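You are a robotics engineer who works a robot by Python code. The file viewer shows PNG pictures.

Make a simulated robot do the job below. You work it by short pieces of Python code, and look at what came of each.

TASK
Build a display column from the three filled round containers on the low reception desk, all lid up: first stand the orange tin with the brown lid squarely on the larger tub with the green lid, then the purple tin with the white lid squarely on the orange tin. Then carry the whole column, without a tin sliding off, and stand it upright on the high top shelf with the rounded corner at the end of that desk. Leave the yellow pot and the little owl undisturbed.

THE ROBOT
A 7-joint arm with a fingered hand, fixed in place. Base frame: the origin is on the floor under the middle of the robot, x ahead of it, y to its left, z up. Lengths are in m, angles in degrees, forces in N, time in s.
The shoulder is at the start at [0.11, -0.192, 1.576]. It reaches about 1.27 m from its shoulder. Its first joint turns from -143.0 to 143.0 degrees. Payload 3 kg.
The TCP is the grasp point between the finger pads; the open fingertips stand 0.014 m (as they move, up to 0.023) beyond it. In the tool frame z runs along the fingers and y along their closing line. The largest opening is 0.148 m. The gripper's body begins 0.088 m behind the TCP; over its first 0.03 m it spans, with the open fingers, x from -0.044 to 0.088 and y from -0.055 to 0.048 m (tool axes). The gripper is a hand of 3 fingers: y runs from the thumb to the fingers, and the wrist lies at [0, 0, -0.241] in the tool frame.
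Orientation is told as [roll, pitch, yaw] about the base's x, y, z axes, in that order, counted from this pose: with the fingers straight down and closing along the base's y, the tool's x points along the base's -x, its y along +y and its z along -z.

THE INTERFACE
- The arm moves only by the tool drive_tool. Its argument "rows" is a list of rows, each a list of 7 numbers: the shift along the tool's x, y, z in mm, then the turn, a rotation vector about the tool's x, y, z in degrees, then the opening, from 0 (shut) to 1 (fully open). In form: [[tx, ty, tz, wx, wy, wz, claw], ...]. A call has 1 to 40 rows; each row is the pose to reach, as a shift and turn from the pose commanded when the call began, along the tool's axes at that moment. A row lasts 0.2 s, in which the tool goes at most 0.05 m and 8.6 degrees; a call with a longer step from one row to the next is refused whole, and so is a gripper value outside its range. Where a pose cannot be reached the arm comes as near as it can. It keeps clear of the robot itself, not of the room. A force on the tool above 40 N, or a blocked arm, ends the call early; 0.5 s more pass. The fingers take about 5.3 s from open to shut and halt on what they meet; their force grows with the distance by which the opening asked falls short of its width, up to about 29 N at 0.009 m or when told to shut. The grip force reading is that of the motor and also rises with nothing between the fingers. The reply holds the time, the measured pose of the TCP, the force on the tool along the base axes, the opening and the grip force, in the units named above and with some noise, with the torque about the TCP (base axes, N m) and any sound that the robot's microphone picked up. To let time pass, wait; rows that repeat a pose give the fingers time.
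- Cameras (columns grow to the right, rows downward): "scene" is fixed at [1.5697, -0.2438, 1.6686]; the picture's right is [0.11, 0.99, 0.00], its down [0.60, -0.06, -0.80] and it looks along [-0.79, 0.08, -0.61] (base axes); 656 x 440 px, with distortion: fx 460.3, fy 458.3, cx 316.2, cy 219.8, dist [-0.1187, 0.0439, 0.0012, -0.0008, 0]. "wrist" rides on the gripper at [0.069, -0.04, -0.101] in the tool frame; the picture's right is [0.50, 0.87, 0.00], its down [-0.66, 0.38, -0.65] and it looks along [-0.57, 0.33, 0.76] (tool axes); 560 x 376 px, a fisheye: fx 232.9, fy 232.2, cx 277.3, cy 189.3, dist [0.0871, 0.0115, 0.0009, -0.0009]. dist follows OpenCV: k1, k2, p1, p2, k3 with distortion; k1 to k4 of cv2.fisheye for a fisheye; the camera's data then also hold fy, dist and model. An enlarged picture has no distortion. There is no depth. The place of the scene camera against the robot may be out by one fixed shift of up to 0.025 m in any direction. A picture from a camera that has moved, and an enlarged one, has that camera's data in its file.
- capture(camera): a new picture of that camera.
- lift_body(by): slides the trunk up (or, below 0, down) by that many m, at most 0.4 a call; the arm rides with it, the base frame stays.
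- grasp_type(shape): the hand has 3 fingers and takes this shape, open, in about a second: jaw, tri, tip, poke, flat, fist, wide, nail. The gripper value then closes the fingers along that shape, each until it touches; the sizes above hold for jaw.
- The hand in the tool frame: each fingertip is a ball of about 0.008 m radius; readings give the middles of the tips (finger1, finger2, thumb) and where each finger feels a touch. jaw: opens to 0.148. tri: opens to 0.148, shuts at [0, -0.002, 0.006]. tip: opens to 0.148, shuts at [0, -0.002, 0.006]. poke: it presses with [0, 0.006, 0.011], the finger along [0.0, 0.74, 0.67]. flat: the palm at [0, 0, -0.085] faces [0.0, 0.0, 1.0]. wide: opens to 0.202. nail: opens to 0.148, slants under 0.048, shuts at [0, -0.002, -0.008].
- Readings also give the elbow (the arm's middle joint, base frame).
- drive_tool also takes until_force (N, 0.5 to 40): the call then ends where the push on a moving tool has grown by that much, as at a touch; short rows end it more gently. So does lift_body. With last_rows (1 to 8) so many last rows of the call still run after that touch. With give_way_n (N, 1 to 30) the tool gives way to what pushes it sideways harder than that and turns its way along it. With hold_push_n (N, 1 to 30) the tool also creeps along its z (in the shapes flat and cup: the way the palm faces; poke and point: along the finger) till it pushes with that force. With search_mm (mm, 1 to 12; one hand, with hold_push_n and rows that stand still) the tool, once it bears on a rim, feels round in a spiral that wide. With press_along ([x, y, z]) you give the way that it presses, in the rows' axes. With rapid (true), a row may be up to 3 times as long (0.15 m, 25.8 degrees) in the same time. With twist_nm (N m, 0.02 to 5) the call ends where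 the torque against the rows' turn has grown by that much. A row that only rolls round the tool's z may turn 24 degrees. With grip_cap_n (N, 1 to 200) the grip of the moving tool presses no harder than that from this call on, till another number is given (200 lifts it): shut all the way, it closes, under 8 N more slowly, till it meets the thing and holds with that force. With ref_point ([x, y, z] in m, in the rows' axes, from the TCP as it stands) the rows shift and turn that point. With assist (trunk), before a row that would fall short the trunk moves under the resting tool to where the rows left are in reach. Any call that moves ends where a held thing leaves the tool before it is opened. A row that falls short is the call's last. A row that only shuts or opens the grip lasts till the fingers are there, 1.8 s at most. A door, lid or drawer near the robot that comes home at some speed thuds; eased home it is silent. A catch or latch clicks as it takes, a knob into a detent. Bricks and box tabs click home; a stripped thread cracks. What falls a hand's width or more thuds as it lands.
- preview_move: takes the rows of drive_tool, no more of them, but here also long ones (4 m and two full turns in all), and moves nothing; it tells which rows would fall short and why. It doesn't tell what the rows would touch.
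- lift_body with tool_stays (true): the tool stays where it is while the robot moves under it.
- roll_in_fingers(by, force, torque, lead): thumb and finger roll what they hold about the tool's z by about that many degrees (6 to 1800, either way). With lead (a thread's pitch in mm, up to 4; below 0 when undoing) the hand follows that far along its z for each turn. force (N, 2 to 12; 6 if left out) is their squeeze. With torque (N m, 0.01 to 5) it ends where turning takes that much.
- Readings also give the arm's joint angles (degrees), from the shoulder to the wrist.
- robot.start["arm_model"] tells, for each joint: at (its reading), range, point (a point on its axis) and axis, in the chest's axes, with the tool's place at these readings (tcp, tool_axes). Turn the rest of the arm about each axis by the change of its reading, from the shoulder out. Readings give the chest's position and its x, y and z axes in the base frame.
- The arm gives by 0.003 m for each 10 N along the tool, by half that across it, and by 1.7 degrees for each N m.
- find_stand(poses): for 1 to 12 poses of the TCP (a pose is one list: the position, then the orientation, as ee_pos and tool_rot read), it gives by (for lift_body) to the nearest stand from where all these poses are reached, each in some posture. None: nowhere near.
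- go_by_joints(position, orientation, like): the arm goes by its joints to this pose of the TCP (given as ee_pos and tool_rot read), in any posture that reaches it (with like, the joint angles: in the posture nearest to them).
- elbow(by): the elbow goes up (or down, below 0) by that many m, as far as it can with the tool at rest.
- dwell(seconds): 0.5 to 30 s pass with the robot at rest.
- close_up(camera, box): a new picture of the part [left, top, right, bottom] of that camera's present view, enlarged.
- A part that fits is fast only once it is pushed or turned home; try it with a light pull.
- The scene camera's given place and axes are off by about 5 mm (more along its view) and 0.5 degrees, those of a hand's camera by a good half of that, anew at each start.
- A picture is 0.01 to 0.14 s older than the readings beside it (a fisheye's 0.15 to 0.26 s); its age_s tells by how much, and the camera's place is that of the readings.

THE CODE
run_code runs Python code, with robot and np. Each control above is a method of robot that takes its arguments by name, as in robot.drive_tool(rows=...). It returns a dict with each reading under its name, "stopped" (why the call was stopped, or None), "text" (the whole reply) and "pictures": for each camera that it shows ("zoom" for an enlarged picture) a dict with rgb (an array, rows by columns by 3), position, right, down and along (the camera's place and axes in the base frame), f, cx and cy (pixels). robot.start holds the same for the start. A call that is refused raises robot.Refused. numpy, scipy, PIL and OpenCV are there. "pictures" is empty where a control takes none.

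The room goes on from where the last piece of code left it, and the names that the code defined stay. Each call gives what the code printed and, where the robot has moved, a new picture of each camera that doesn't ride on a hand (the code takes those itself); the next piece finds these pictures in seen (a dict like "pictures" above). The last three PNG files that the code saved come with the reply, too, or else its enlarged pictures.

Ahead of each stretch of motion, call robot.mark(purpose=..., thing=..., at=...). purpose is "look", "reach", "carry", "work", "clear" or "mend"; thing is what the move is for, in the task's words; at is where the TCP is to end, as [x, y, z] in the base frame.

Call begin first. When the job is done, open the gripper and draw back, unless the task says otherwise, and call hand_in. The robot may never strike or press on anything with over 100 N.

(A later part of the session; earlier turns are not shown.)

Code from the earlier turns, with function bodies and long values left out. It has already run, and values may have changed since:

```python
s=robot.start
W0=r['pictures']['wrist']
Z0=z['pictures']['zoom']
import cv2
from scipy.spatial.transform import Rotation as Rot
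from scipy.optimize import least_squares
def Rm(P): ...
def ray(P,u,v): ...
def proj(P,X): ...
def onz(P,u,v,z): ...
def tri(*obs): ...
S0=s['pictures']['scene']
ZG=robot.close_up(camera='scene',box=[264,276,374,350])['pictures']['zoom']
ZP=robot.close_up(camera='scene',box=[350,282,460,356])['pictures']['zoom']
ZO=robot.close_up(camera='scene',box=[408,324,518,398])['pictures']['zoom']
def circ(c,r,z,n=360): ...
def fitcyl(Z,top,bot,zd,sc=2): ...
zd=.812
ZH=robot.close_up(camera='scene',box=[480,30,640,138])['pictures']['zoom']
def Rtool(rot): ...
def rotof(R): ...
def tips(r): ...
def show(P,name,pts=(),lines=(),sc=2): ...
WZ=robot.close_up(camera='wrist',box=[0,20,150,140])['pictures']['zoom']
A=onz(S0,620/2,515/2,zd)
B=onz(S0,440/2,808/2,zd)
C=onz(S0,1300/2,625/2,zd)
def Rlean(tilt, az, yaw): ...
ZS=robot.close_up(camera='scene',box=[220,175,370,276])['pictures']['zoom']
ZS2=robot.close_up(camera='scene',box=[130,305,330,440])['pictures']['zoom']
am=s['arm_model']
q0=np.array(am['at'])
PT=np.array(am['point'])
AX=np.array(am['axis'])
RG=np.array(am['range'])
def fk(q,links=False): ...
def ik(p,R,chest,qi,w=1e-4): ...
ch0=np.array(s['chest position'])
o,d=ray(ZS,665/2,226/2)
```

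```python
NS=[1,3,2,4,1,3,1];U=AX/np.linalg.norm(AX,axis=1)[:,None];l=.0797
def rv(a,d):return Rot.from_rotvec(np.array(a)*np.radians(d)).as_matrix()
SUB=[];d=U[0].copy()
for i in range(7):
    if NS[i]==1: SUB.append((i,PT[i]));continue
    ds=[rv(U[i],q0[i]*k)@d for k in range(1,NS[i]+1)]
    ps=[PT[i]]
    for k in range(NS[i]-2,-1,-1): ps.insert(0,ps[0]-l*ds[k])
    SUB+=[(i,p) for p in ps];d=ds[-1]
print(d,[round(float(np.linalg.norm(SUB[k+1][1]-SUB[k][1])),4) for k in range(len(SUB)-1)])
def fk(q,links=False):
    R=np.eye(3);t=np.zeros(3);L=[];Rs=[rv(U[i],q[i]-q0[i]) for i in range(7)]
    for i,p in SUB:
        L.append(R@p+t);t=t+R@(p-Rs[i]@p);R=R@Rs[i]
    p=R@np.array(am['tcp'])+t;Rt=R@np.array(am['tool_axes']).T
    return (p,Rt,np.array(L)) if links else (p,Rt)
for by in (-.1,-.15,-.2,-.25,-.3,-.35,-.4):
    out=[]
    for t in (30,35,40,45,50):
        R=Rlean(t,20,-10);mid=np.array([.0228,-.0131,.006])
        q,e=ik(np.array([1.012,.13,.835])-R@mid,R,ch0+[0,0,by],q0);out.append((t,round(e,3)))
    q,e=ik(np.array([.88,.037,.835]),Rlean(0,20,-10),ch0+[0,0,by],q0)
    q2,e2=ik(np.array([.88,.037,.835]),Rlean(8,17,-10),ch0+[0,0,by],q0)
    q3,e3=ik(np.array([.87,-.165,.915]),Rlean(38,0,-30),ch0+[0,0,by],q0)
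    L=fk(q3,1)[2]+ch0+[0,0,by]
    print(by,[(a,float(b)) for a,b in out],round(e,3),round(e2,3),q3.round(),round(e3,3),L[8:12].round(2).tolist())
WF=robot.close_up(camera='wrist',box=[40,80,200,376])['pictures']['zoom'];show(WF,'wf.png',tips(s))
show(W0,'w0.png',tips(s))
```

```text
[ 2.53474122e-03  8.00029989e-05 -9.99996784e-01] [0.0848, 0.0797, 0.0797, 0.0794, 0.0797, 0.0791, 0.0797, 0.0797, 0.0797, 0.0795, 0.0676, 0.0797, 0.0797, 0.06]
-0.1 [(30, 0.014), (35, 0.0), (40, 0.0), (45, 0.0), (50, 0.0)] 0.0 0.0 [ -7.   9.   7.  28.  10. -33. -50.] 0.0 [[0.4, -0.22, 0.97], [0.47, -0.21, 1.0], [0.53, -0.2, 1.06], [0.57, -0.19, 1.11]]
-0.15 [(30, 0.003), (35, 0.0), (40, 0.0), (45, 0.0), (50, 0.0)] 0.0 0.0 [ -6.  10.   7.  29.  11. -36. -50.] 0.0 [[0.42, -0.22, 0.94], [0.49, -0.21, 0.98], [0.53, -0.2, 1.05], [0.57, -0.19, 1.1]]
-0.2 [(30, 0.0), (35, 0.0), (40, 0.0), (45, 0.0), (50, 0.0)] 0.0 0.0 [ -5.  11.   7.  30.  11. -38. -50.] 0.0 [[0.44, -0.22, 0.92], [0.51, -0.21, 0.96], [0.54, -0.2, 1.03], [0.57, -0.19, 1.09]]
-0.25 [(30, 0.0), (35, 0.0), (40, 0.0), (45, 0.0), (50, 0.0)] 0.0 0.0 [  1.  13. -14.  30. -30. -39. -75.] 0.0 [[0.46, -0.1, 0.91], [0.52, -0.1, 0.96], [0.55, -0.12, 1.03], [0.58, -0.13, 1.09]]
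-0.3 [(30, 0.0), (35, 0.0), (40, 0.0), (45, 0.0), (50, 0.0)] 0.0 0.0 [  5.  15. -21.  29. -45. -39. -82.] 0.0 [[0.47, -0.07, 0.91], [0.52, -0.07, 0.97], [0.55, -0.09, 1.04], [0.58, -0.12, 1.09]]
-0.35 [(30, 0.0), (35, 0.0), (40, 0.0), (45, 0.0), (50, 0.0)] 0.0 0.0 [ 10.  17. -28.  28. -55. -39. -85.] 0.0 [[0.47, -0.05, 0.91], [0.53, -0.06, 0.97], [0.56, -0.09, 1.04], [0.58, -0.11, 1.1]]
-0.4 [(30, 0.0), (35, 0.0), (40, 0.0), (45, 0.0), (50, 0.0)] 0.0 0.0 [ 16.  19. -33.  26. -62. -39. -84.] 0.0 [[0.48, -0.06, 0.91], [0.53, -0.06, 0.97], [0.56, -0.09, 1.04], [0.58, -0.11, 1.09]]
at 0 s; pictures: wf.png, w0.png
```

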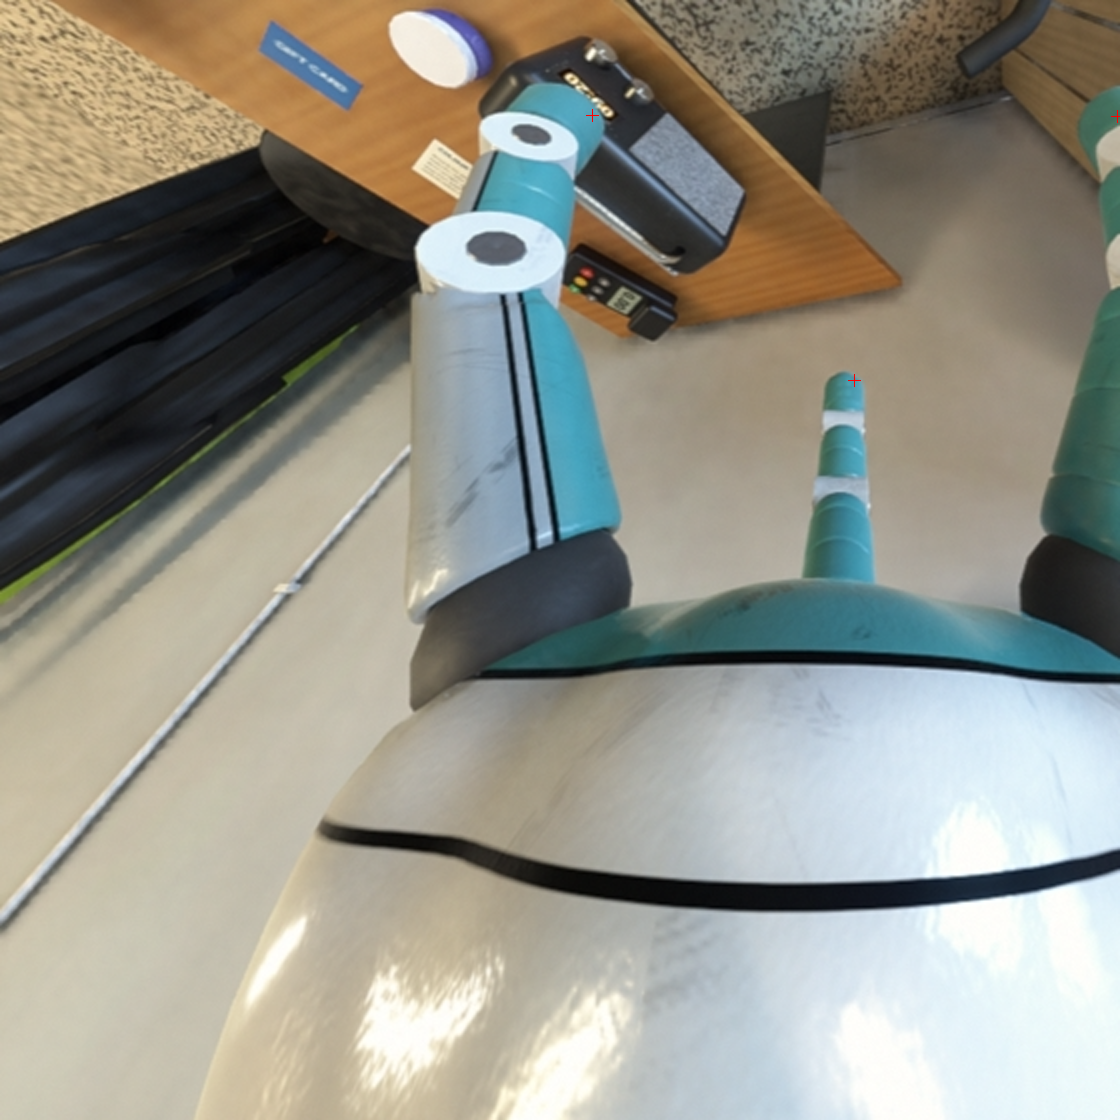

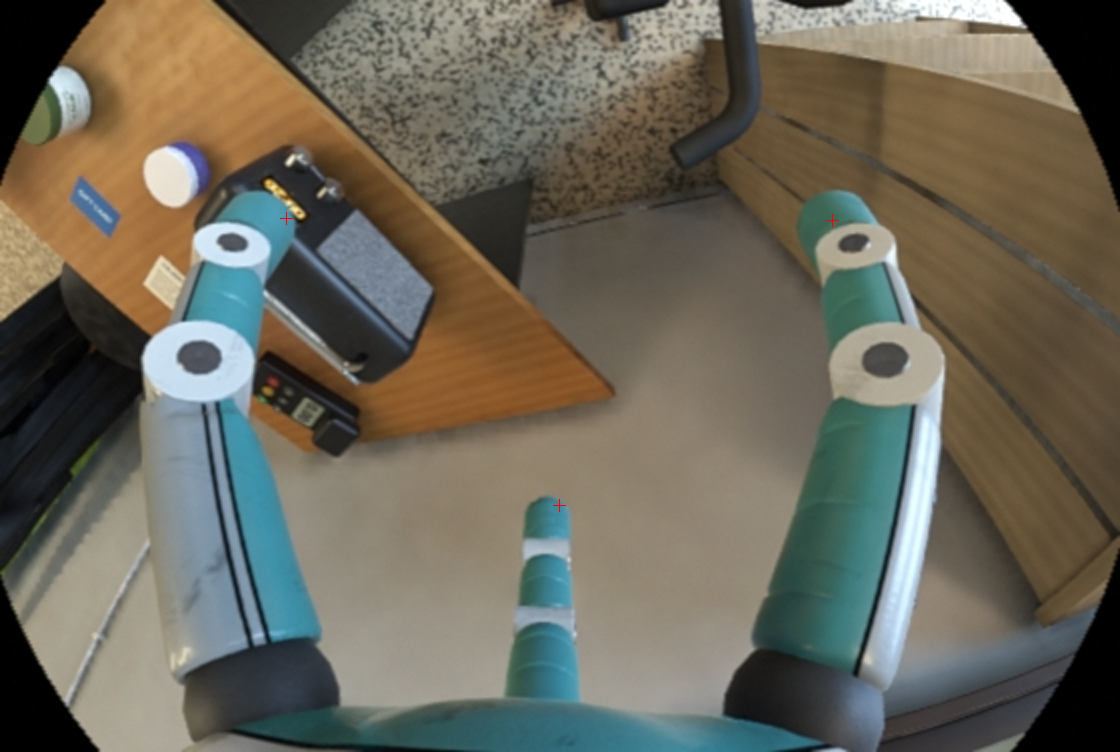

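```python
FD={'f1':np.array([.866,.5,0]),'f2':np.array([-.866,.5,0]),'th':np.array([0,-1.,0])}
CAL=np.zeros(12)
def cal(P,c=None):
    c=CAL if c is None else c
    Q=dict(P);R=Rm(P)
    if np.allclose(P['position'],S0['position']): Q['position']=np.array(P['position'])+c[:3];R=Rot.from_rotvec(c[3:6]).as_matrix()@R
    else: Q['position']=np.array(P['position'])+R.T@c[6:9];R=Rot.from_rotvec(c[9:12]).as_matrix()@R
    Q['right'],Q['down'],Q['along']=R;return Q
def T(r,v):return np.array(r['ee_pos'])+np.array(v)@Rtool(r['tool_rot']).T
def jt(f,g,side):
    d=FD[f];return d*g[0]+[0,0,g[1]]+side*g[2]*np.cross([0,0,1],d)
VAR={'pip':[.065,-.045,.01],'dip':[.075,-.015,.009],'c1':[.959,-.145,.81],'c2':[.996,-.068,.81],'c3':[1.04,-.09,.81],'c4':[1.007,-.169,.81],'dc':[.62,-.16,.81],'wl':[.88,.04,.85]}
OBS=[]
def ob(P,u,v,fn,sig=1.5,sc=2):OBS.append((P,np.array([(u+.5)/sc-.5,(v+.5)/sc-.5]),fn if callable(fn) else (lambda V,k=fn:V[k]) if isinstance(fn,str) else (lambda V,k=fn:k),sig/sc))
ob(W0,232,242,lambda V:T(s,jt('th',V['dip'],1)));ob(W0,199,357,lambda V:T(s,jt('th',V['pip'],1)))
ob(W0,853,243,lambda V:T(s,jt('f1',V['dip'],-1)));ob(W0,885,359,lambda V:T(s,jt('f1',V['pip'],-1)))
ob(W0,548,518,tips(s)[1],2);ob(W0,265,224,tips(s)[2],4);ob(W0,834,224,tips(s)[0],4)
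ob(W0,545,618,lambda V:T(s,jt('f2',V['pip'],0)),3)
ob(ZH,462,517,lambda V:T(s,jt('th',V['pip'],-1)),2);ob(ZH,391,620,lambda V:T(s,jt('th',V['dip'],-1)),2)
ob(ZH,857,575,lambda V:T(s,jt('f2',V['pip'],1)),2);ob(ZH,855,692,lambda V:T(s,jt('f2',V['dip'],1)),2)
ob(ZH,343,673,tips(s)[2],4);ob(ZH,600,570,tips(s)[0],4);ob(ZH,858,755,tips(s)[1],4)
for k,a,b in(('c1',(155,286),(401,888)),('c2',(264,317),(537,984)),('c3',(247,378),(516,1022)),('c4',(133,345),(382,933)),('wl',(367.5,154.5),(634,930))):
    ob(Z0,*a,k,1,1);ob(WZ,*b,k,2)
ob(ZS,793,714,'dc',3);ob(WZ,102,74,'dc',6)
def BA():
    global CAL,VAR
    ks=list(VAR);ix=np.cumsum([12]+[len(VAR[k]) for k in ks])
    pri=np.r_[[.012]*3,[np.radians(.4)]*3,[.0025,.0025,.004],[np.radians(.3)]*3]
    def f(x):
        V={k:x[ix[i]:ix[i+1]] for i,k in enumerate(ks)}
        return np.r_[np.concatenate([(proj(cal(P,x),fn(V))[0]-uv)/sg for P,uv,fn,sg in OBS]),x[:12]/pri,[(V[k][2]-V['c1'][2])/.0005 for k in('c2','c3','c4','dc')]]
    o=least_squares(f,np.r_[CAL,np.concatenate([VAR[k] for k in ks])],x_scale=.01,loss='soft_l1')
    CAL=o.x[:12];VAR={k:o.x[ix[i]:ix[i+1]] for i,k in enumerate(ks)}
    print('scene',CAL[:3].round(4),np.degrees(CAL[3:6]).round(2),'wrist',CAL[6:9].round(4),np.degrees(CAL[9:]).round(2))
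    print({k:v.round(4).tolist() for k,v in VAR.items()});print(np.abs(o.fun[:2*len(OBS)]).reshape(-1,2).max(1).round(1))
BA()
zd=VAR['c1'][2]-.0008
GT=([(426,325),(437,383),(470,435),(520,474),(584,494),(652,497),(719,486),(782,460),(832,420),(863,373),(873,322),(864,273),(438,272)],[(442,587),(477,640),(530,680),(587,699),(650,707),(716,697),(775,673),(823,636),(853,588)])
PTT=([(473,370),(485,418),(514,461),(560,494),(617,515),(670,523),(727,520),(778,505),(820,478),(848,440),(856,400),(848,358)],[(468,510),(490,553),(530,592),(590,622),(650,636),(705,635),(760,620),(800,592)])
OT=([(461,340),(466,390),(492,438),(535,484),(592,521),(660,541),(727,543),(785,530),(832,503),(860,460),(868,412),(858,362)],[(432,452),(440,502),(468,556),(515,603),(573,636),(632,653),(692,656),(748,643),(795,612)])
print(zd,fitcyl(cal(ZG),*GT,zd),fitcyl(cal(ZP),*PTT,zd),fitcyl(cal(ZO),*OT,zd))
R0=Rtool(s['tool_rot']);p0=np.array(s['ee_pos'])
R=Rlean(36,20,-10);p=np.array([.99,.12,1.1])
print(robot.preview_move(rows=[[*(R0.T@(p-p0)*1000),*np.degrees(Rot.from_matrix(R0.T@R).as_rotvec()),.7]]))
```

```text
scene [-0.0116  0.0002 -0.0036] [ 0.02 -0.01  0.55] wrist [ 0.0032 -0.0024  0.0054] [-0.27 -0.12  0.27]
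{'pip': [0.0664, -0.0464, 0.0075], 'dip': [0.0783, -0.0143, 0.0071], 'c1': [0.9534, -0.1403, 0.8131], 'c2': [0.9882, -0.0626, 0.8132], 'c3': [1.0368, -0.0844, 0.8132], 'c4': [1.0024, -0.1629, 0.8132], 'dc': [0.6127, -0.1577, 0.8131], 'wl': [0.8731, 0.0409, 0.8521]}
[1.6 0.4 0.8 0.8 0.5 0.6 0.2 4.4 0.5 0.5 0.2 0.2 1.1 0.7 0.7 0.  0.1 0.2
 0.3 0.2 0.6 0.1 0.2 0.6 0.7 0.2 0.5]
0.8123440236541325 (array([ 0.8443, -0.161 ,  0.0436,  0.0639]), np.float64(0.0015)) (array([0.872 , 0.0423, 0.0381, 0.0362]), np.float64(0.0013)) (array([1.0033, 0.1381, 0.0375, 0.0375]), np.float64(0.001))
{'stopped': None, 'text': 'every row is in reach\nfingertips at the last pose, as now bent (base frame): [[0.935, 0.174, 1.072], [1.053, 0.142, 1.144], [0.984, 0.041, 1.072]]', 'every row is in reach': '', 'fingertips at the last pose, as now bent (base frame)': [[0.935, 0.174, 1.072], [1.053, 0.142, 1.144], [0.984, 0.041, 1.072]], 'pictures': {}}
at 0 s; pictures: scene
```

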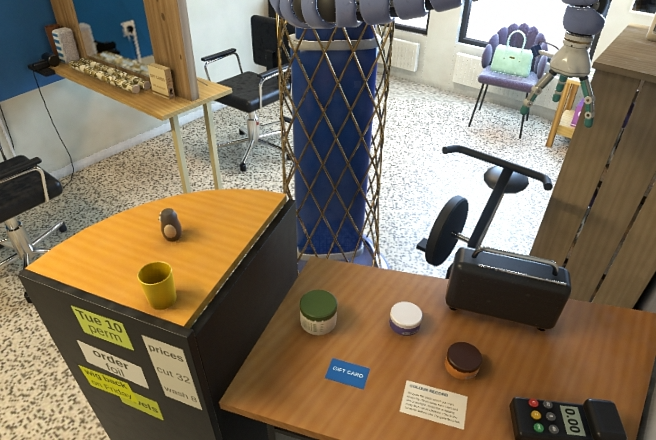

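```python
G=np.array([.8443,-.161]);Pp=np.array([.872,.0423]);O=np.array([1.0033,.1381])
Sc=cal(S0)
print('panel floor',onz(cal(WZ),895/2,552/2,0))
o,d=ray(cal(ZS),665/2,226/2)
for z in (1.0,1.02,1.04,1.06):print(o+d*(z-o[2])/d[2])
for uv in((0,20),(100,74),(195,128),(545,355)):
    o,d=ray(cal(WZ),uv[0]/2,uv[1]/2);print(o+d*(-.19-o[1])/d[1])
ZSH=1.03
def shelfpoly(z):return np.array([onz(cal(S0),u/2,v/2,z)[:2] for u,v in[(385,657),(586,392),(572,387),(510,379),(450,378),(380,387),(300,408),(230,432),(170,460),(100,498),(40,545)]])
SH=shelfpoly(ZSH);print(SH.round(3))
def dshelf(X):
    dd=-cv2.pointPolygonTest((SH*1000).astype(np.float32),(float(X[0]*1000),float(X[1]*1000)),True)/1000
    return np.hypot(max(dd,0),max(X[2]-ZSH,0))
def armclear(q,ch):
    L=fk(q,1)[2]+ch;L=np.r_[L,(L[1:]+L[:-1])/2];return round(float(min(dshelf(X) for X in L)),3)
CD=np.array([.866,-.5,0])
def pinch(c,h,lam,az,rad):
    R=Rlean(lam,az,az-30);r=(rad+.008)/.866
    return np.array([c[0],c[1],h])-R@(CD*r/2+[0,0,.006]),R
for by in (0,-.05,-.1,-.15):
    print(by,[(t,round(float(ik(*pinch(O+[.01,.004],zd+.022,t,20,.0375),ch0+[0,0,by],q0)[1]),3)) for t in (30,33,36,40,45,50)])
    for az in (0,-15,-30):
        q,e=ik(*pinch(G,zd+.058,44,az,.0436),ch0+[0,0,by],np.array([-10,20,-3,15,0,-30,-50.]));print('   ',az,q.round(),round(e,3),armclear(q,ch0+[0,0,by]))
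print('radio',tri((Sc,1112/2,525/2),(cal(W0),357/2,383/2)))
ZR=robot.close_up(camera='scene',box=[420,225,590,340])['pictures']['zoom'];show(ZR,'zr.png')
ZA=robot.close_up(camera='scene',box=[250,0,630,150])['pictures']['zoom'];show(cal(ZA),'za.png',fk(q0,1)[2]+ch0)
```

```text
panel floor [ 0.62565485 -0.18782718  0.        ]
[ 0.60662697 -0.19458894  1.        ]
[ 0.63524105 -0.19606265  1.02      ]
[ 0.66385512 -0.19753636  1.04      ]
[ 0.6924692  -0.19901007  1.06      ]
[ 0.61731348 -0.19        0.81062642]
[ 0.61585762 -0.19        0.78170155]
[ 0.61516957 -0.19        0.74961791]
[ 0.62581606 -0.19        0.56110822]
[[ 1.024 -0.403]
 [ 0.629 -0.202]
 [ 0.617 -0.219]
 [ 0.592 -0.295]
 [ 0.582 -0.37 ]
 [ 0.595 -0.456]
 [ 0.631 -0.548]
 [ 0.673 -0.623]
 [ 0.721 -0.679]
 [ 0.782 -0.738]
 [ 0.852 -0.776]]
0 [(30, 0.048), (33, 0.04), (36, 0.032), (40, 0.023), (45, 0.012), (50, 0.004)]
    0 [ -2.   6.  -2.  25.  -5. -25. -59.] 0.0 0.072
    -15 [-11.   6.   2.  25. -15. -26. -36.] 0.0 0.104
    -30 [-17.   7.   2.  23. -26. -28. -18.] 0.0 0.14
-0.05 [(30, 0.032), (33, 0.023), (36, 0.014), (40, 0.004), (45, 0.0), (50, 0.0)]
    0 [ -5.   6.   3.  27.   1. -28. -54.] 0.0 0.07
    -15 [-11.   7.   2.  26. -14. -28. -38.] 0.0 0.103
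    -30 [-17.   8.   3.  25. -25. -30. -21.] 0.0 0.14
-0.1 [(30, 0.018), (33, 0.009), (36, 0.0), (40, 0.0), (45, 0.0), (50, 0.0)]
    0 [ -5.   7.   3.  29.   1. -30. -54.] 0.0 0.068
    -15 [-12.   7.   3.  28. -13. -31. -39.] 0.0 0.102
    -30 [-18.   8.   4.  26. -24. -33. -24.] 0.0 0.14
-0.15 [(30, 0.007), (33, 0.0), (36, 0.0), (40, 0.0), (45, 0.0), (50, 0.0)]
    0 [ -5.   8.   3.  30.   2. -33. -55.] 0.0 0.067
    -15 [-12.   8.   4.  29. -12. -34. -40.] 0.0 0.101
    -30 [-19.   9.   5.  28. -22. -35. -26.] 0.0 0.14
radio (array([0.8993, 0.3614, 1.0066]), [0.0073, 0.0073])
at 0 s; pictures: zr.png, za.png
```

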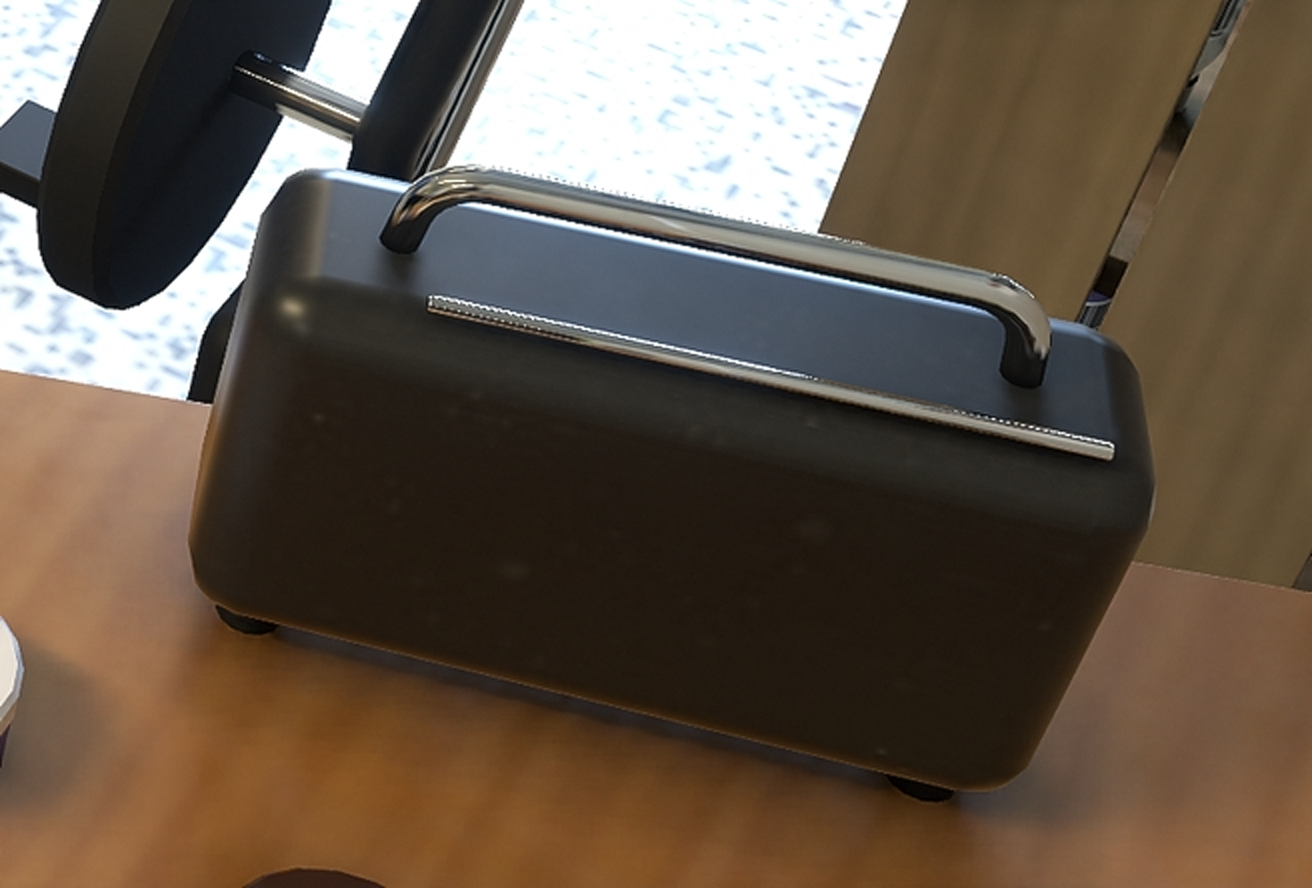

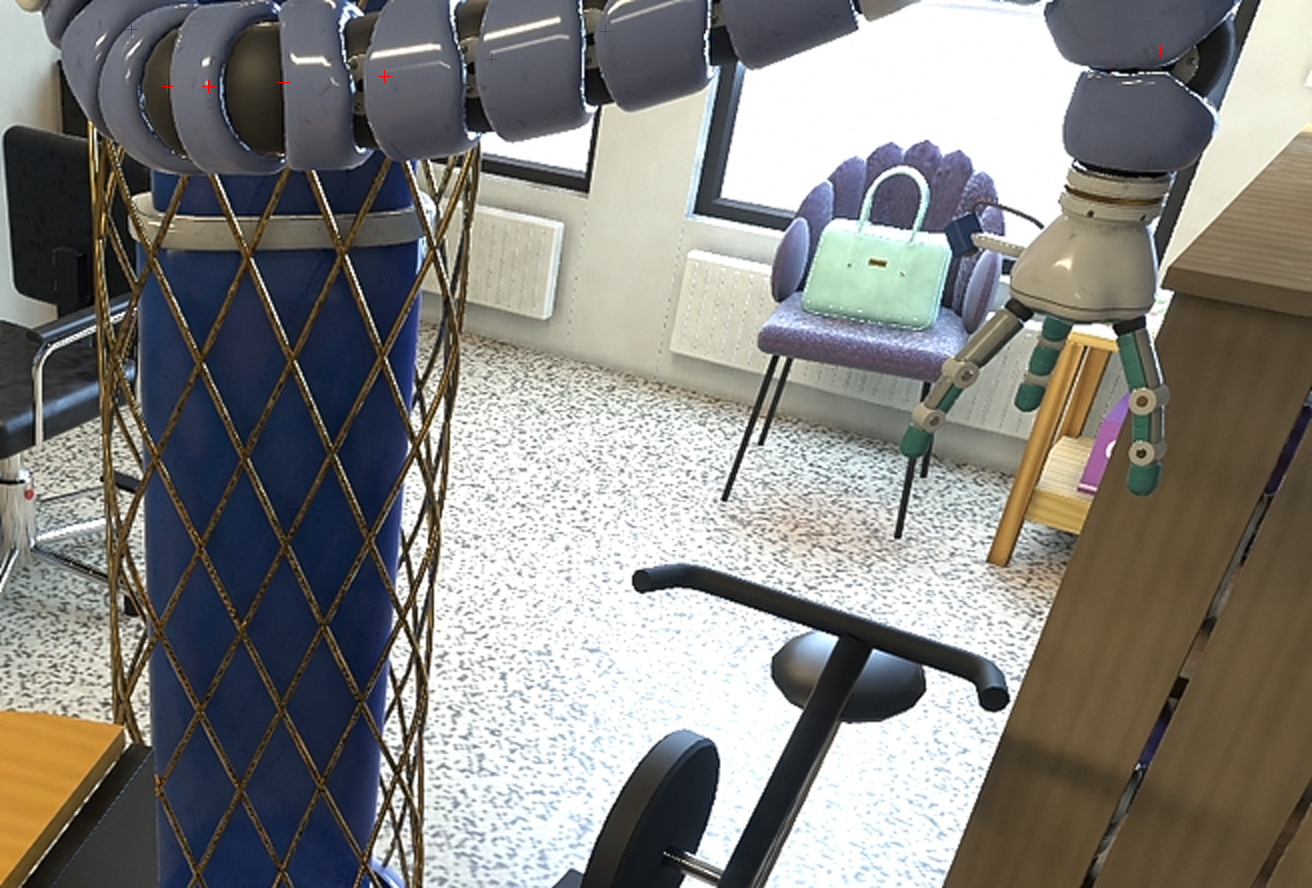

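```python
from scipy.interpolate import BSpline
last=s;LOG=[]
def rec(r,pr=True):
    global last
    last=r;LOG.append(r)
    if pr:print(r['text'])
    return r
def cur():return np.array(last['ee_pos']),Rtool(last['tool_rot'])
def plan(pts,R1=None,c0=1,c1=None,v=.035,w=6,rspan=(0,1),cspan=(0,1),nmin=3):
    p0,R0=cur();R1=R0 if R1 is None else R1;c1=c0 if c1 is None else c1
    C=np.array([p0,*pts],float);k=min(2,len(C)-1)
    kn=np.r_[[0]*k,np.linspace(0,1,len(C)-k+1),[1]*k];X=BSpline(kn,C,k)(np.linspace(0,1,600))
    a=np.r_[0,np.cumsum(np.linalg.norm(np.diff(X,axis=0),axis=1))+1e-9];Ltot=a[-1]
    rvv=np.degrees(Rot.from_matrix(R0.T@R1).as_rotvec())
    sm=lambda u,sp:np.clip((u-sp[0])/(sp[1]-sp[0]),0,1)
    for n in range(nmin,41):
        tt=(np.arange(n)+.5)/n;vel=np.minimum(1,np.minimum(tt,1-tt)/.25);u=np.cumsum(vel)/vel.sum()
        Pn=np.stack([np.interp(u*Ltot,a,X[:,i]) for i in range(3)],1)
        ur=sm(u,rspan)
        if rspan!=(0,1):ur=ur*ur*(3-2*ur)
        rows=np.c_[(Pn-p0)@R0*1000,np.outer(ur,rvv),c0+(c1-c0)*sm(u,cspan)]
        dd=np.diff(np.r_[np.zeros((1,7)),rows],axis=0)
        if np.linalg.norm(dd[:,:3],axis=1).max()<=v*1000 and np.linalg.norm(dd[:,3:6],axis=1).max()<=w:break
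    return rows.round(3).tolist()
def sim(rows):
    p0,R0=cur();q=np.array(last['joint angles'],float);ch=np.array(last['chest position']);out=[]
    for r in rows:
        q,e=ik(p0+R0@np.array(r[:3])/1000,R0@Rot.from_rotvec(np.radians(r[3:6])).as_matrix(),ch,q);out.append((armclear(q,ch),e))
    out=np.array(out);print('rows',len(rows),'arm axis to shelf',out[:,0].min(),'err',out[:,1].max().round(4),'q',q.round());print(robot.preview_move(rows=rows)['text'])
print('trike',tri((Sc,1095/2,372/2),(cal(W0),685/2,155/2)))
pO,RO=pinch(O,zd+.024,35,20,.0375);print(pO)
rows=plan([pO+[-.12,.09,.36],pO+[-.01,-.004,.235]],RO,1,.8)
sim(rows)
robot.mark(purpose='reach',thing='orange tin with the brown lid',at=pO.tolist())
rec(robot.drive_tool(rows=rows));r1=last
W1=robot.capture(camera='wrist')['pictures']['wrist']
ZH1=robot.close_up(camera='scene',box=[400,110,630,300])['pictures']['zoom']
show(cal(W1),'w1.png',tips(last),[circ(O,.0375,zd+.0375),circ(Pp,.0381,zd+.0362),circ(G,.0436,zd+.064)]);show(cal(ZH1),'zh1.png',tips(last))
```

```text
trike (array([0.5746, 0.5147, 0.9868]), [0.0016, 0.0016])
[1.02028705 0.14428314 0.85632658]
rows 20 arm axis to shelf 0.335 err 0.0 q [ 14.  27. -23.   3. -14. -20. -46.]
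every row is in reach
fingertips at the last pose, as now bent (base frame): [[0.955, 0.194, 1.064], [1.074, 0.162, 1.134], [1.004, 0.061, 1.064]]
time_s: 5.4
ee_pos: [1.0071, 0.1366, 1.0917]
tool_rot: [19.1, -29.8, -15.3]
contact_force: [0.2, 0.2, -0.1]
torque: [-0.01, 0.03, 0.0]
finger_gap: 0.1187
grip_force: 0.1
shape: jaw
fingertips: [[0.0595, 0.0346, 0.0058], [-0.0577, 0.0335, 0.0054], [0.0004, -0.0668, 0.006]]
joint angles: [16.3, 30.7, -25.2, -1.7, -9.0, -17.0, -41.8]
elbow: [0.6339, -0.0565, 1.3854]
joints allow a turn about the tool's z of: [230.0, -130.0]
trunk travel left (down, up): [-0.694, 0.196]
chest position: [0.0031, -0.001, 1.4909]
chest axes: [[1.0, 0.0, -0.0023], [0.0, 1.0, 0.0008], [0.0023, -0.0008, 1.0]]
at 5 s; pictures: scene, w1.png, zh1.png
```

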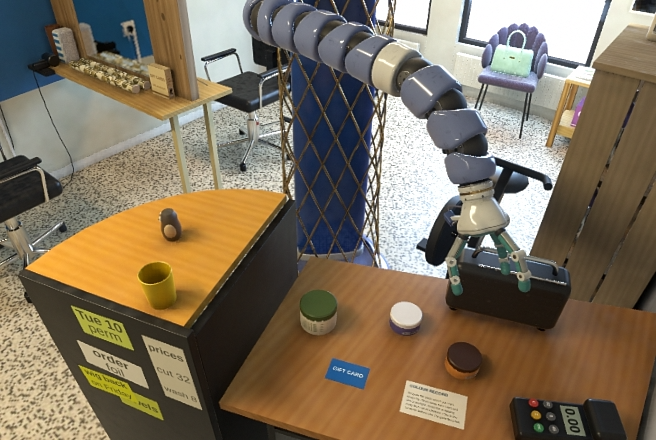

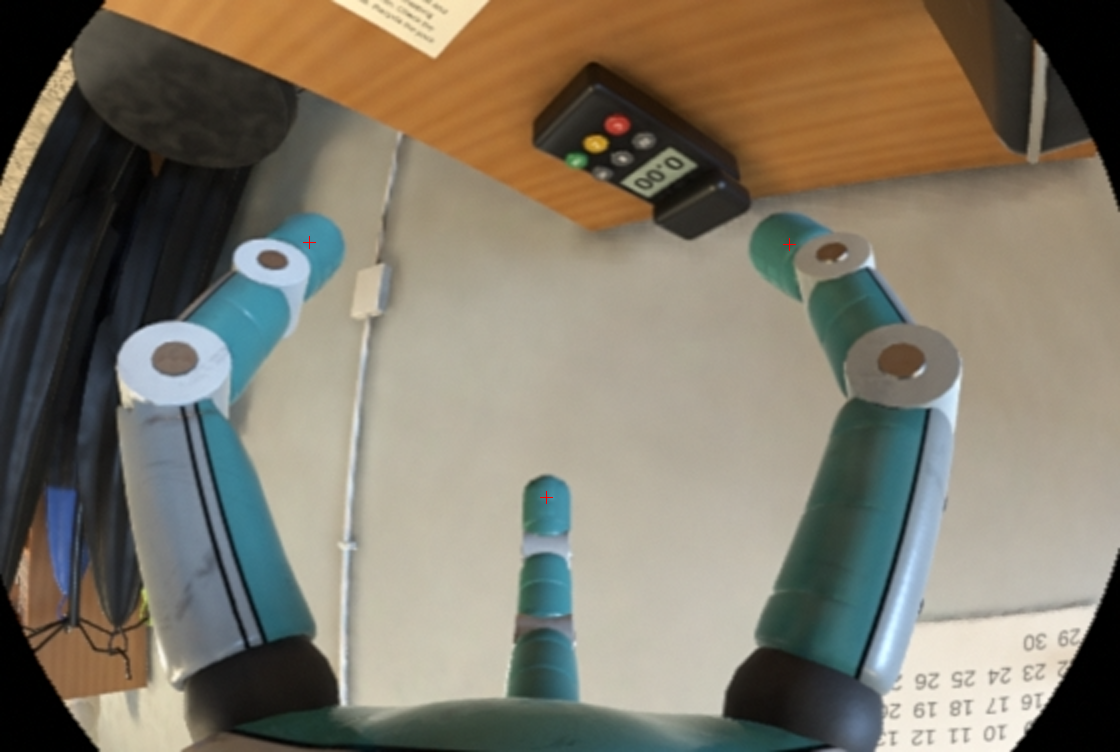

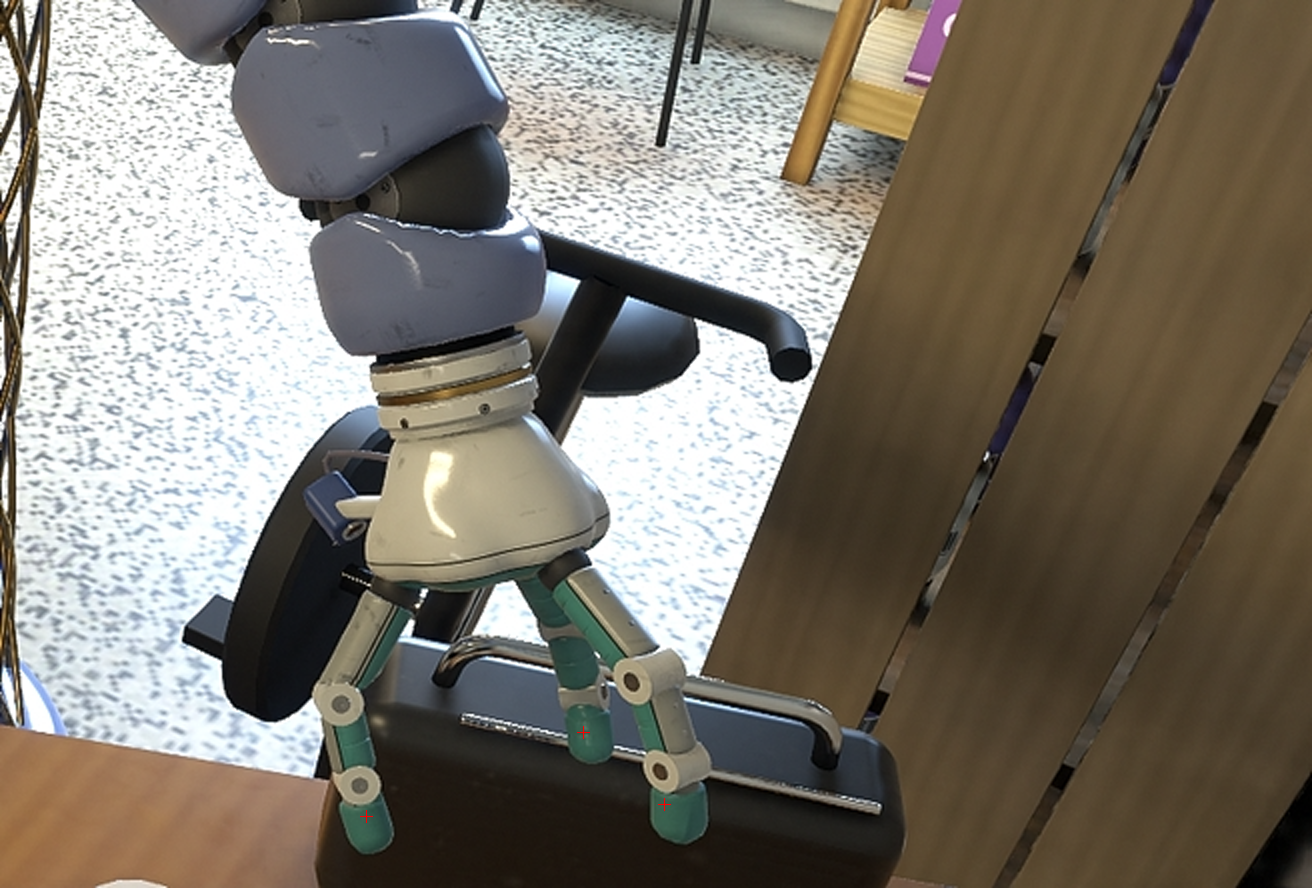

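```python
r=robot.capture(camera='wrist');print(r['text'],r.keys());W1b=r['pictures']['wrist'];print(W1['position'],W1b['position'],T(last,[.069,-.0406,-.1024]))
show(cal(W1b),'w1.png',tips(last))
ZH1=robot.close_up(camera='scene',box=[415,195,565,300])['pictures']['zoom'];show(cal(ZH1),'zh1.png',tips(last))
ZT=robot.close_up(camera='scene',box=[390,330,630,440])['pictures']['zoom'];show(cal(ZT),'zt.png')
print(fk(np.array(last['joint angles']))[0]@np.array(last['chest axes'])+last['chest position'])
```

```text
taken dict_keys(['stopped', 'text', 'taken', 'pictures'])
[0.8929 0.0951 1.1296] [0.8929 0.0951 1.1296] [0.89036537 0.09402201 1.12984788]
[1.00520256 0.13682432 1.09200339]
at 5 s; pictures: w1.png, zh1.png, zt.png
```

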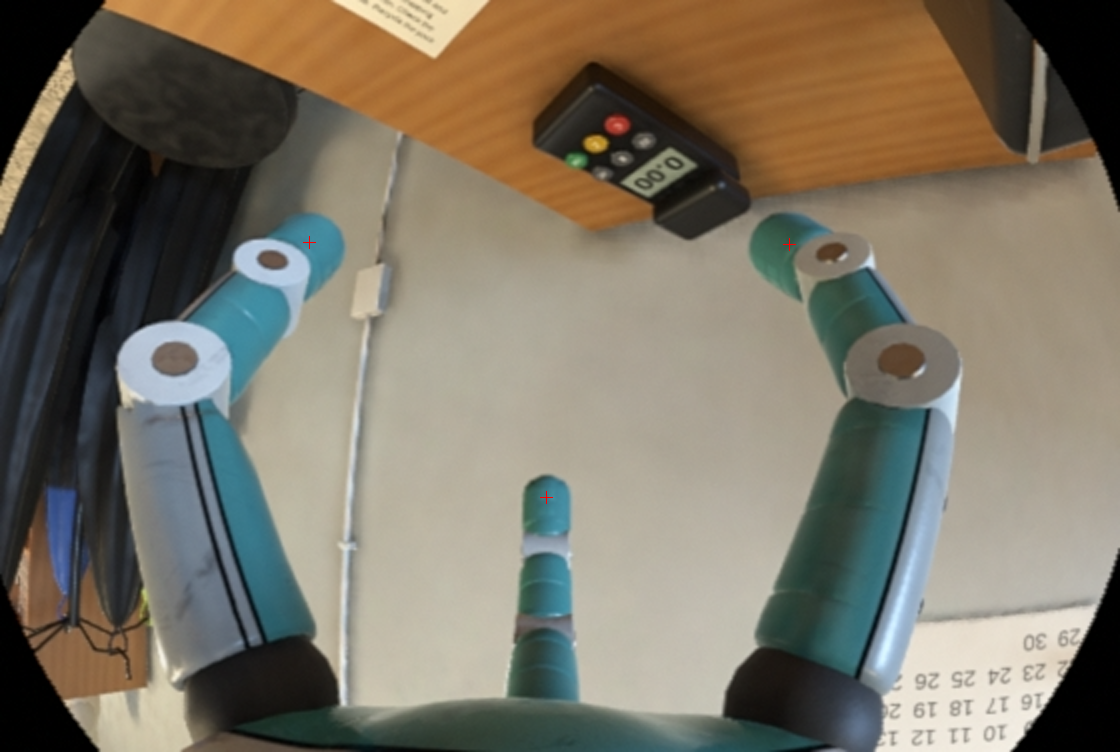

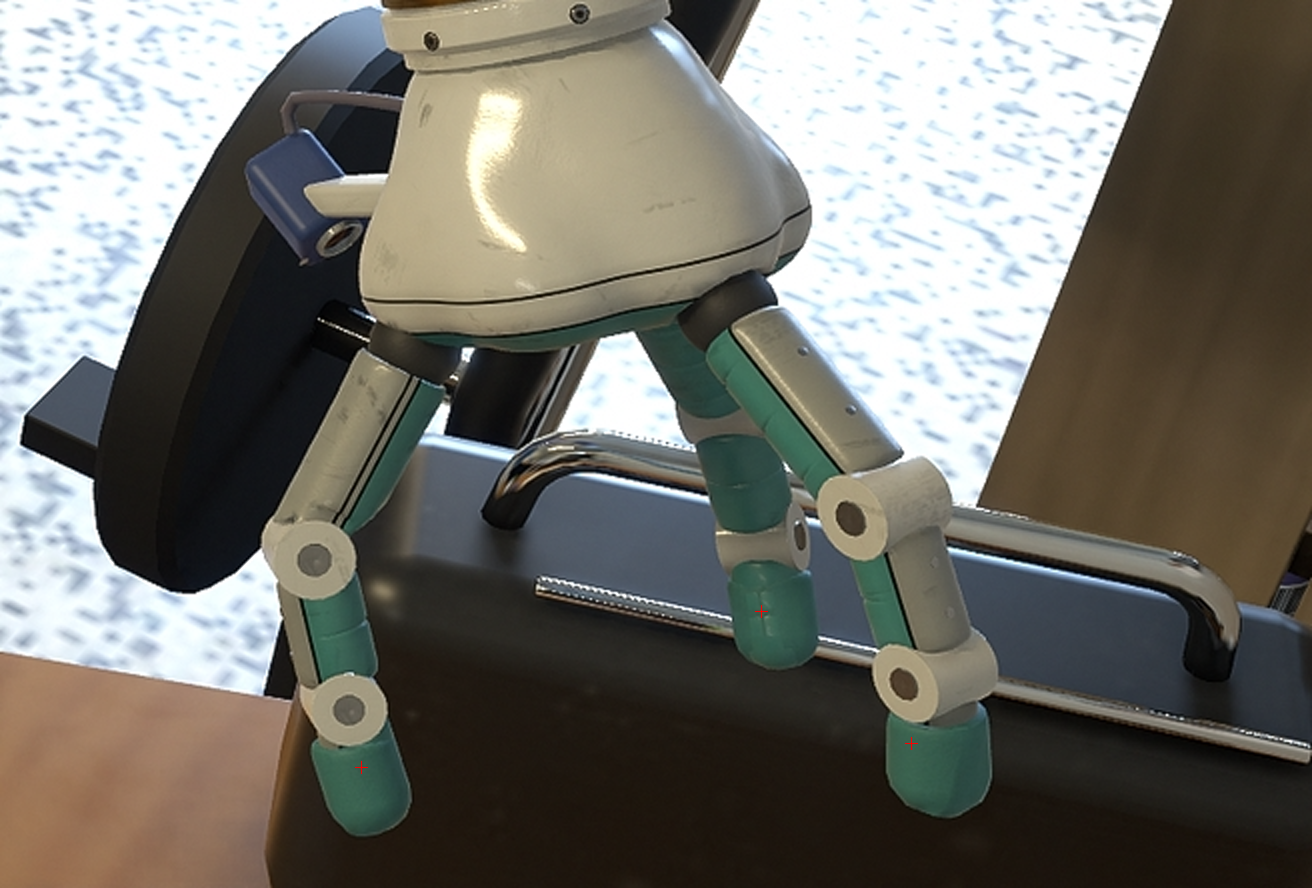

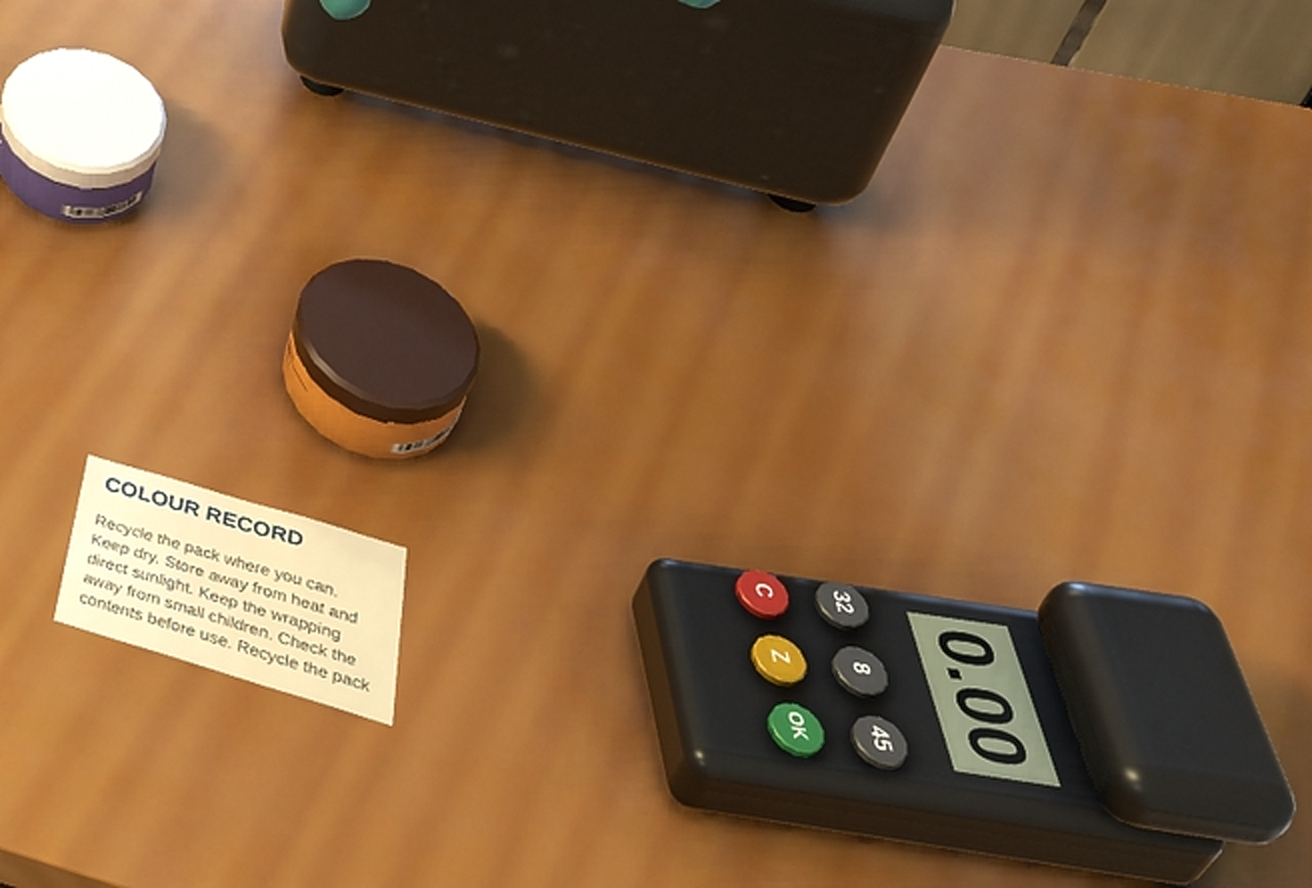

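```python
RTC=Rtool(s['tool_rot']).T@Rm(W0).T;PTC=Rtool(s['tool_rot']).T@(W0['position']-np.array(s['ee_pos']))
def settled(r,W):
    R=Rot.from_matrix(Rm(W).T@np.linalg.inv(RTC)).as_matrix();q=dict(r);q['tool_rot']=rotof(R);q['ee_pos']=W['position']-R@PTC;return q
def look():
    global last
    W=robot.capture(camera='wrist')['pictures']['wrist'];last=settled(last,W);print('settled',np.round(last['ee_pos'],4),np.round(last['tool_rot'],2));return W
def zoom(box,cam='scene'):return robot.close_up(camera=cam,box=[int(b) for b in box])['pictures']['zoom']
r1=settled(r1,W1b)
VAR.update(pip1=[.07,-.048,.008],dip1=[.072,-.014,.008],red=[1.1,.3,.85],yel=[1.12,.3,.85],grn=[1.14,.3,.85],n3=[1.1,.08,.812])
ob(W1b,271,260,lambda V:T(r1,jt('th',V['dip1'],1)));ob(W1b,174,358,lambda V:T(r1,jt('th',V['pip1'],1)))
ob(W1b,831,252,lambda V:T(r1,jt('f1',V['dip1']+[.0012,0,0],-1)),2.5);ob(W1b,901,361,lambda V:T(r1,jt('f1',V['pip1'],-1)))
ob(ZH1,312,560,lambda V:T(r1,jt('th',V['pip1'],-1)),3);ob(ZH1,348,709,lambda V:T(r1,jt('th',V['dip1'],-1)),3)
ob(ZH1,850,517,lambda V:T(r1,jt('f2',V['pip1'],1)),3);ob(ZH1,903,683,lambda V:T(r1,jt('f2',V['dip1'],1)),3)
ob(ZH1,801,535,lambda V:T(r1,jt('f1',V['dip1']+[.0012,0,0],1)),4)
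for k,a,b in(('red',(763,592),(617,126)),('yel',(781,657),(595,145)),('grn',(797,727),(576,161)),('n3',(393,725),(435,58))):
    ob(ZT,*a,k,2);ob(W1b,*b,k,1.5)
BA()
def refit():
    global zd,G,Pp,O
    zd=VAR['c1'][2]-.0008
    a,b,c=fitcyl(cal(ZG),*GT,zd)[0],fitcyl(cal(ZP),*PTT,zd)[0],fitcyl(cal(ZO),*OT,zd)[0];print('zd',round(zd,4),a,b,c);G,Pp,O=a[:2],b[:2],c[:2]
refit()
rec(robot.lift_body(by=-.16))
W2=look();r2=last
show(cal(W2),'w2.png',tips(last),[circ(O,.0375,zd+.0375)])
WZ2=zoom([130,0,430,150],'wrist');show(cal(WZ2),'wz2.png',[],[circ(O,.0375,zd+.0375)])
ZH2=zoom([390,255,580,390]);show(cal(ZH2),'zh2.png',tips(last))
```

```text
scene [-0.0176 -0.0017 -0.0029] [ 0.04 -0.17  0.26] wrist [ 0.004  -0.0033  0.0045] [-0.13  0.19  0.28]
{'pip': [0.0669, -0.0468, 0.0086], 'dip': [0.0788, -0.0148, 0.0083], 'c1': [0.9511, -0.1416, 0.8176], 'c2': [0.9863, -0.0644, 0.8176], 'c3': [1.0345, -0.0864, 0.8177], 'c4': [0.9997, -0.1644, 0.8177], 'dc': [0.6117, -0.1571, 0.8176], 'wl': [0.8717, 0.0394, 0.8555], 'pip1': [0.0691, -0.0496, 0.0097], 'dip1': [0.0705, -0.0148, 0.0079], 'red': [1.1309, 0.2315, 0.8584], 'yel': [1.1562, 0.2248, 0.8592], 'grn': [1.181, 0.2183, 0.8579], 'n3': [1.1458, 0.091, 0.8168]}
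[1.4 0.8 1.  1.8 0.7 0.6 1.  4.9 0.6 0.1 0.2 0.6 0.9 0.2 0.5 0.1 0.1 0.3
 0.3 0.3 0.8 0.1 0.3 0.5 0.7 0.3 0.7 2.1 1.5 2.9 1.9 2.9 0.9 0.6 1.1 1.2
 0.1 0.1 0.3 0.4 0.1 0.2 0.1 0.2]
zd 0.8168 [ 0.8424 -0.1615  0.0434  0.0636] [0.8715 0.0404 0.0379 0.0361] [1.0026 0.1349 0.0373 0.0374]
time_s: 8.0
ee_pos: [1.0086, 0.1387, 0.9334]
tool_rot: [19.1, -29.9, -15.2]
contact_force: [-0.7, 0.1, -0.4]
torque: [0.0, 0.0, 0.01]
finger_gap: 0.1187
grip_force: 0.0
shape: jaw
fingertips: [[0.0595, 0.0346, 0.0058], [-0.0577, 0.0335, 0.0054], [0.0004, -0.0668, 0.006]]
joint angles: [16.2, 30.6, -25.1, -1.5, -9.1, -17.1, -41.9]
elbow: [0.6341, -0.0559, 1.2267]
trunk travel left (down, up): [-0.534, 0.356]
chest position: [0.0041, -0.0016, 1.3322]
chest axes: [[1.0, 0.0, -0.0024], [0.0, 1.0, 0.0008], [0.0024, -0.0008, 1.0]]
settled [1.009  0.1384 0.9338] [ 19.07 -29.98 -15.07]
at 8 s; pictures: scene, w2.png, wz2.png, zh2.png
```

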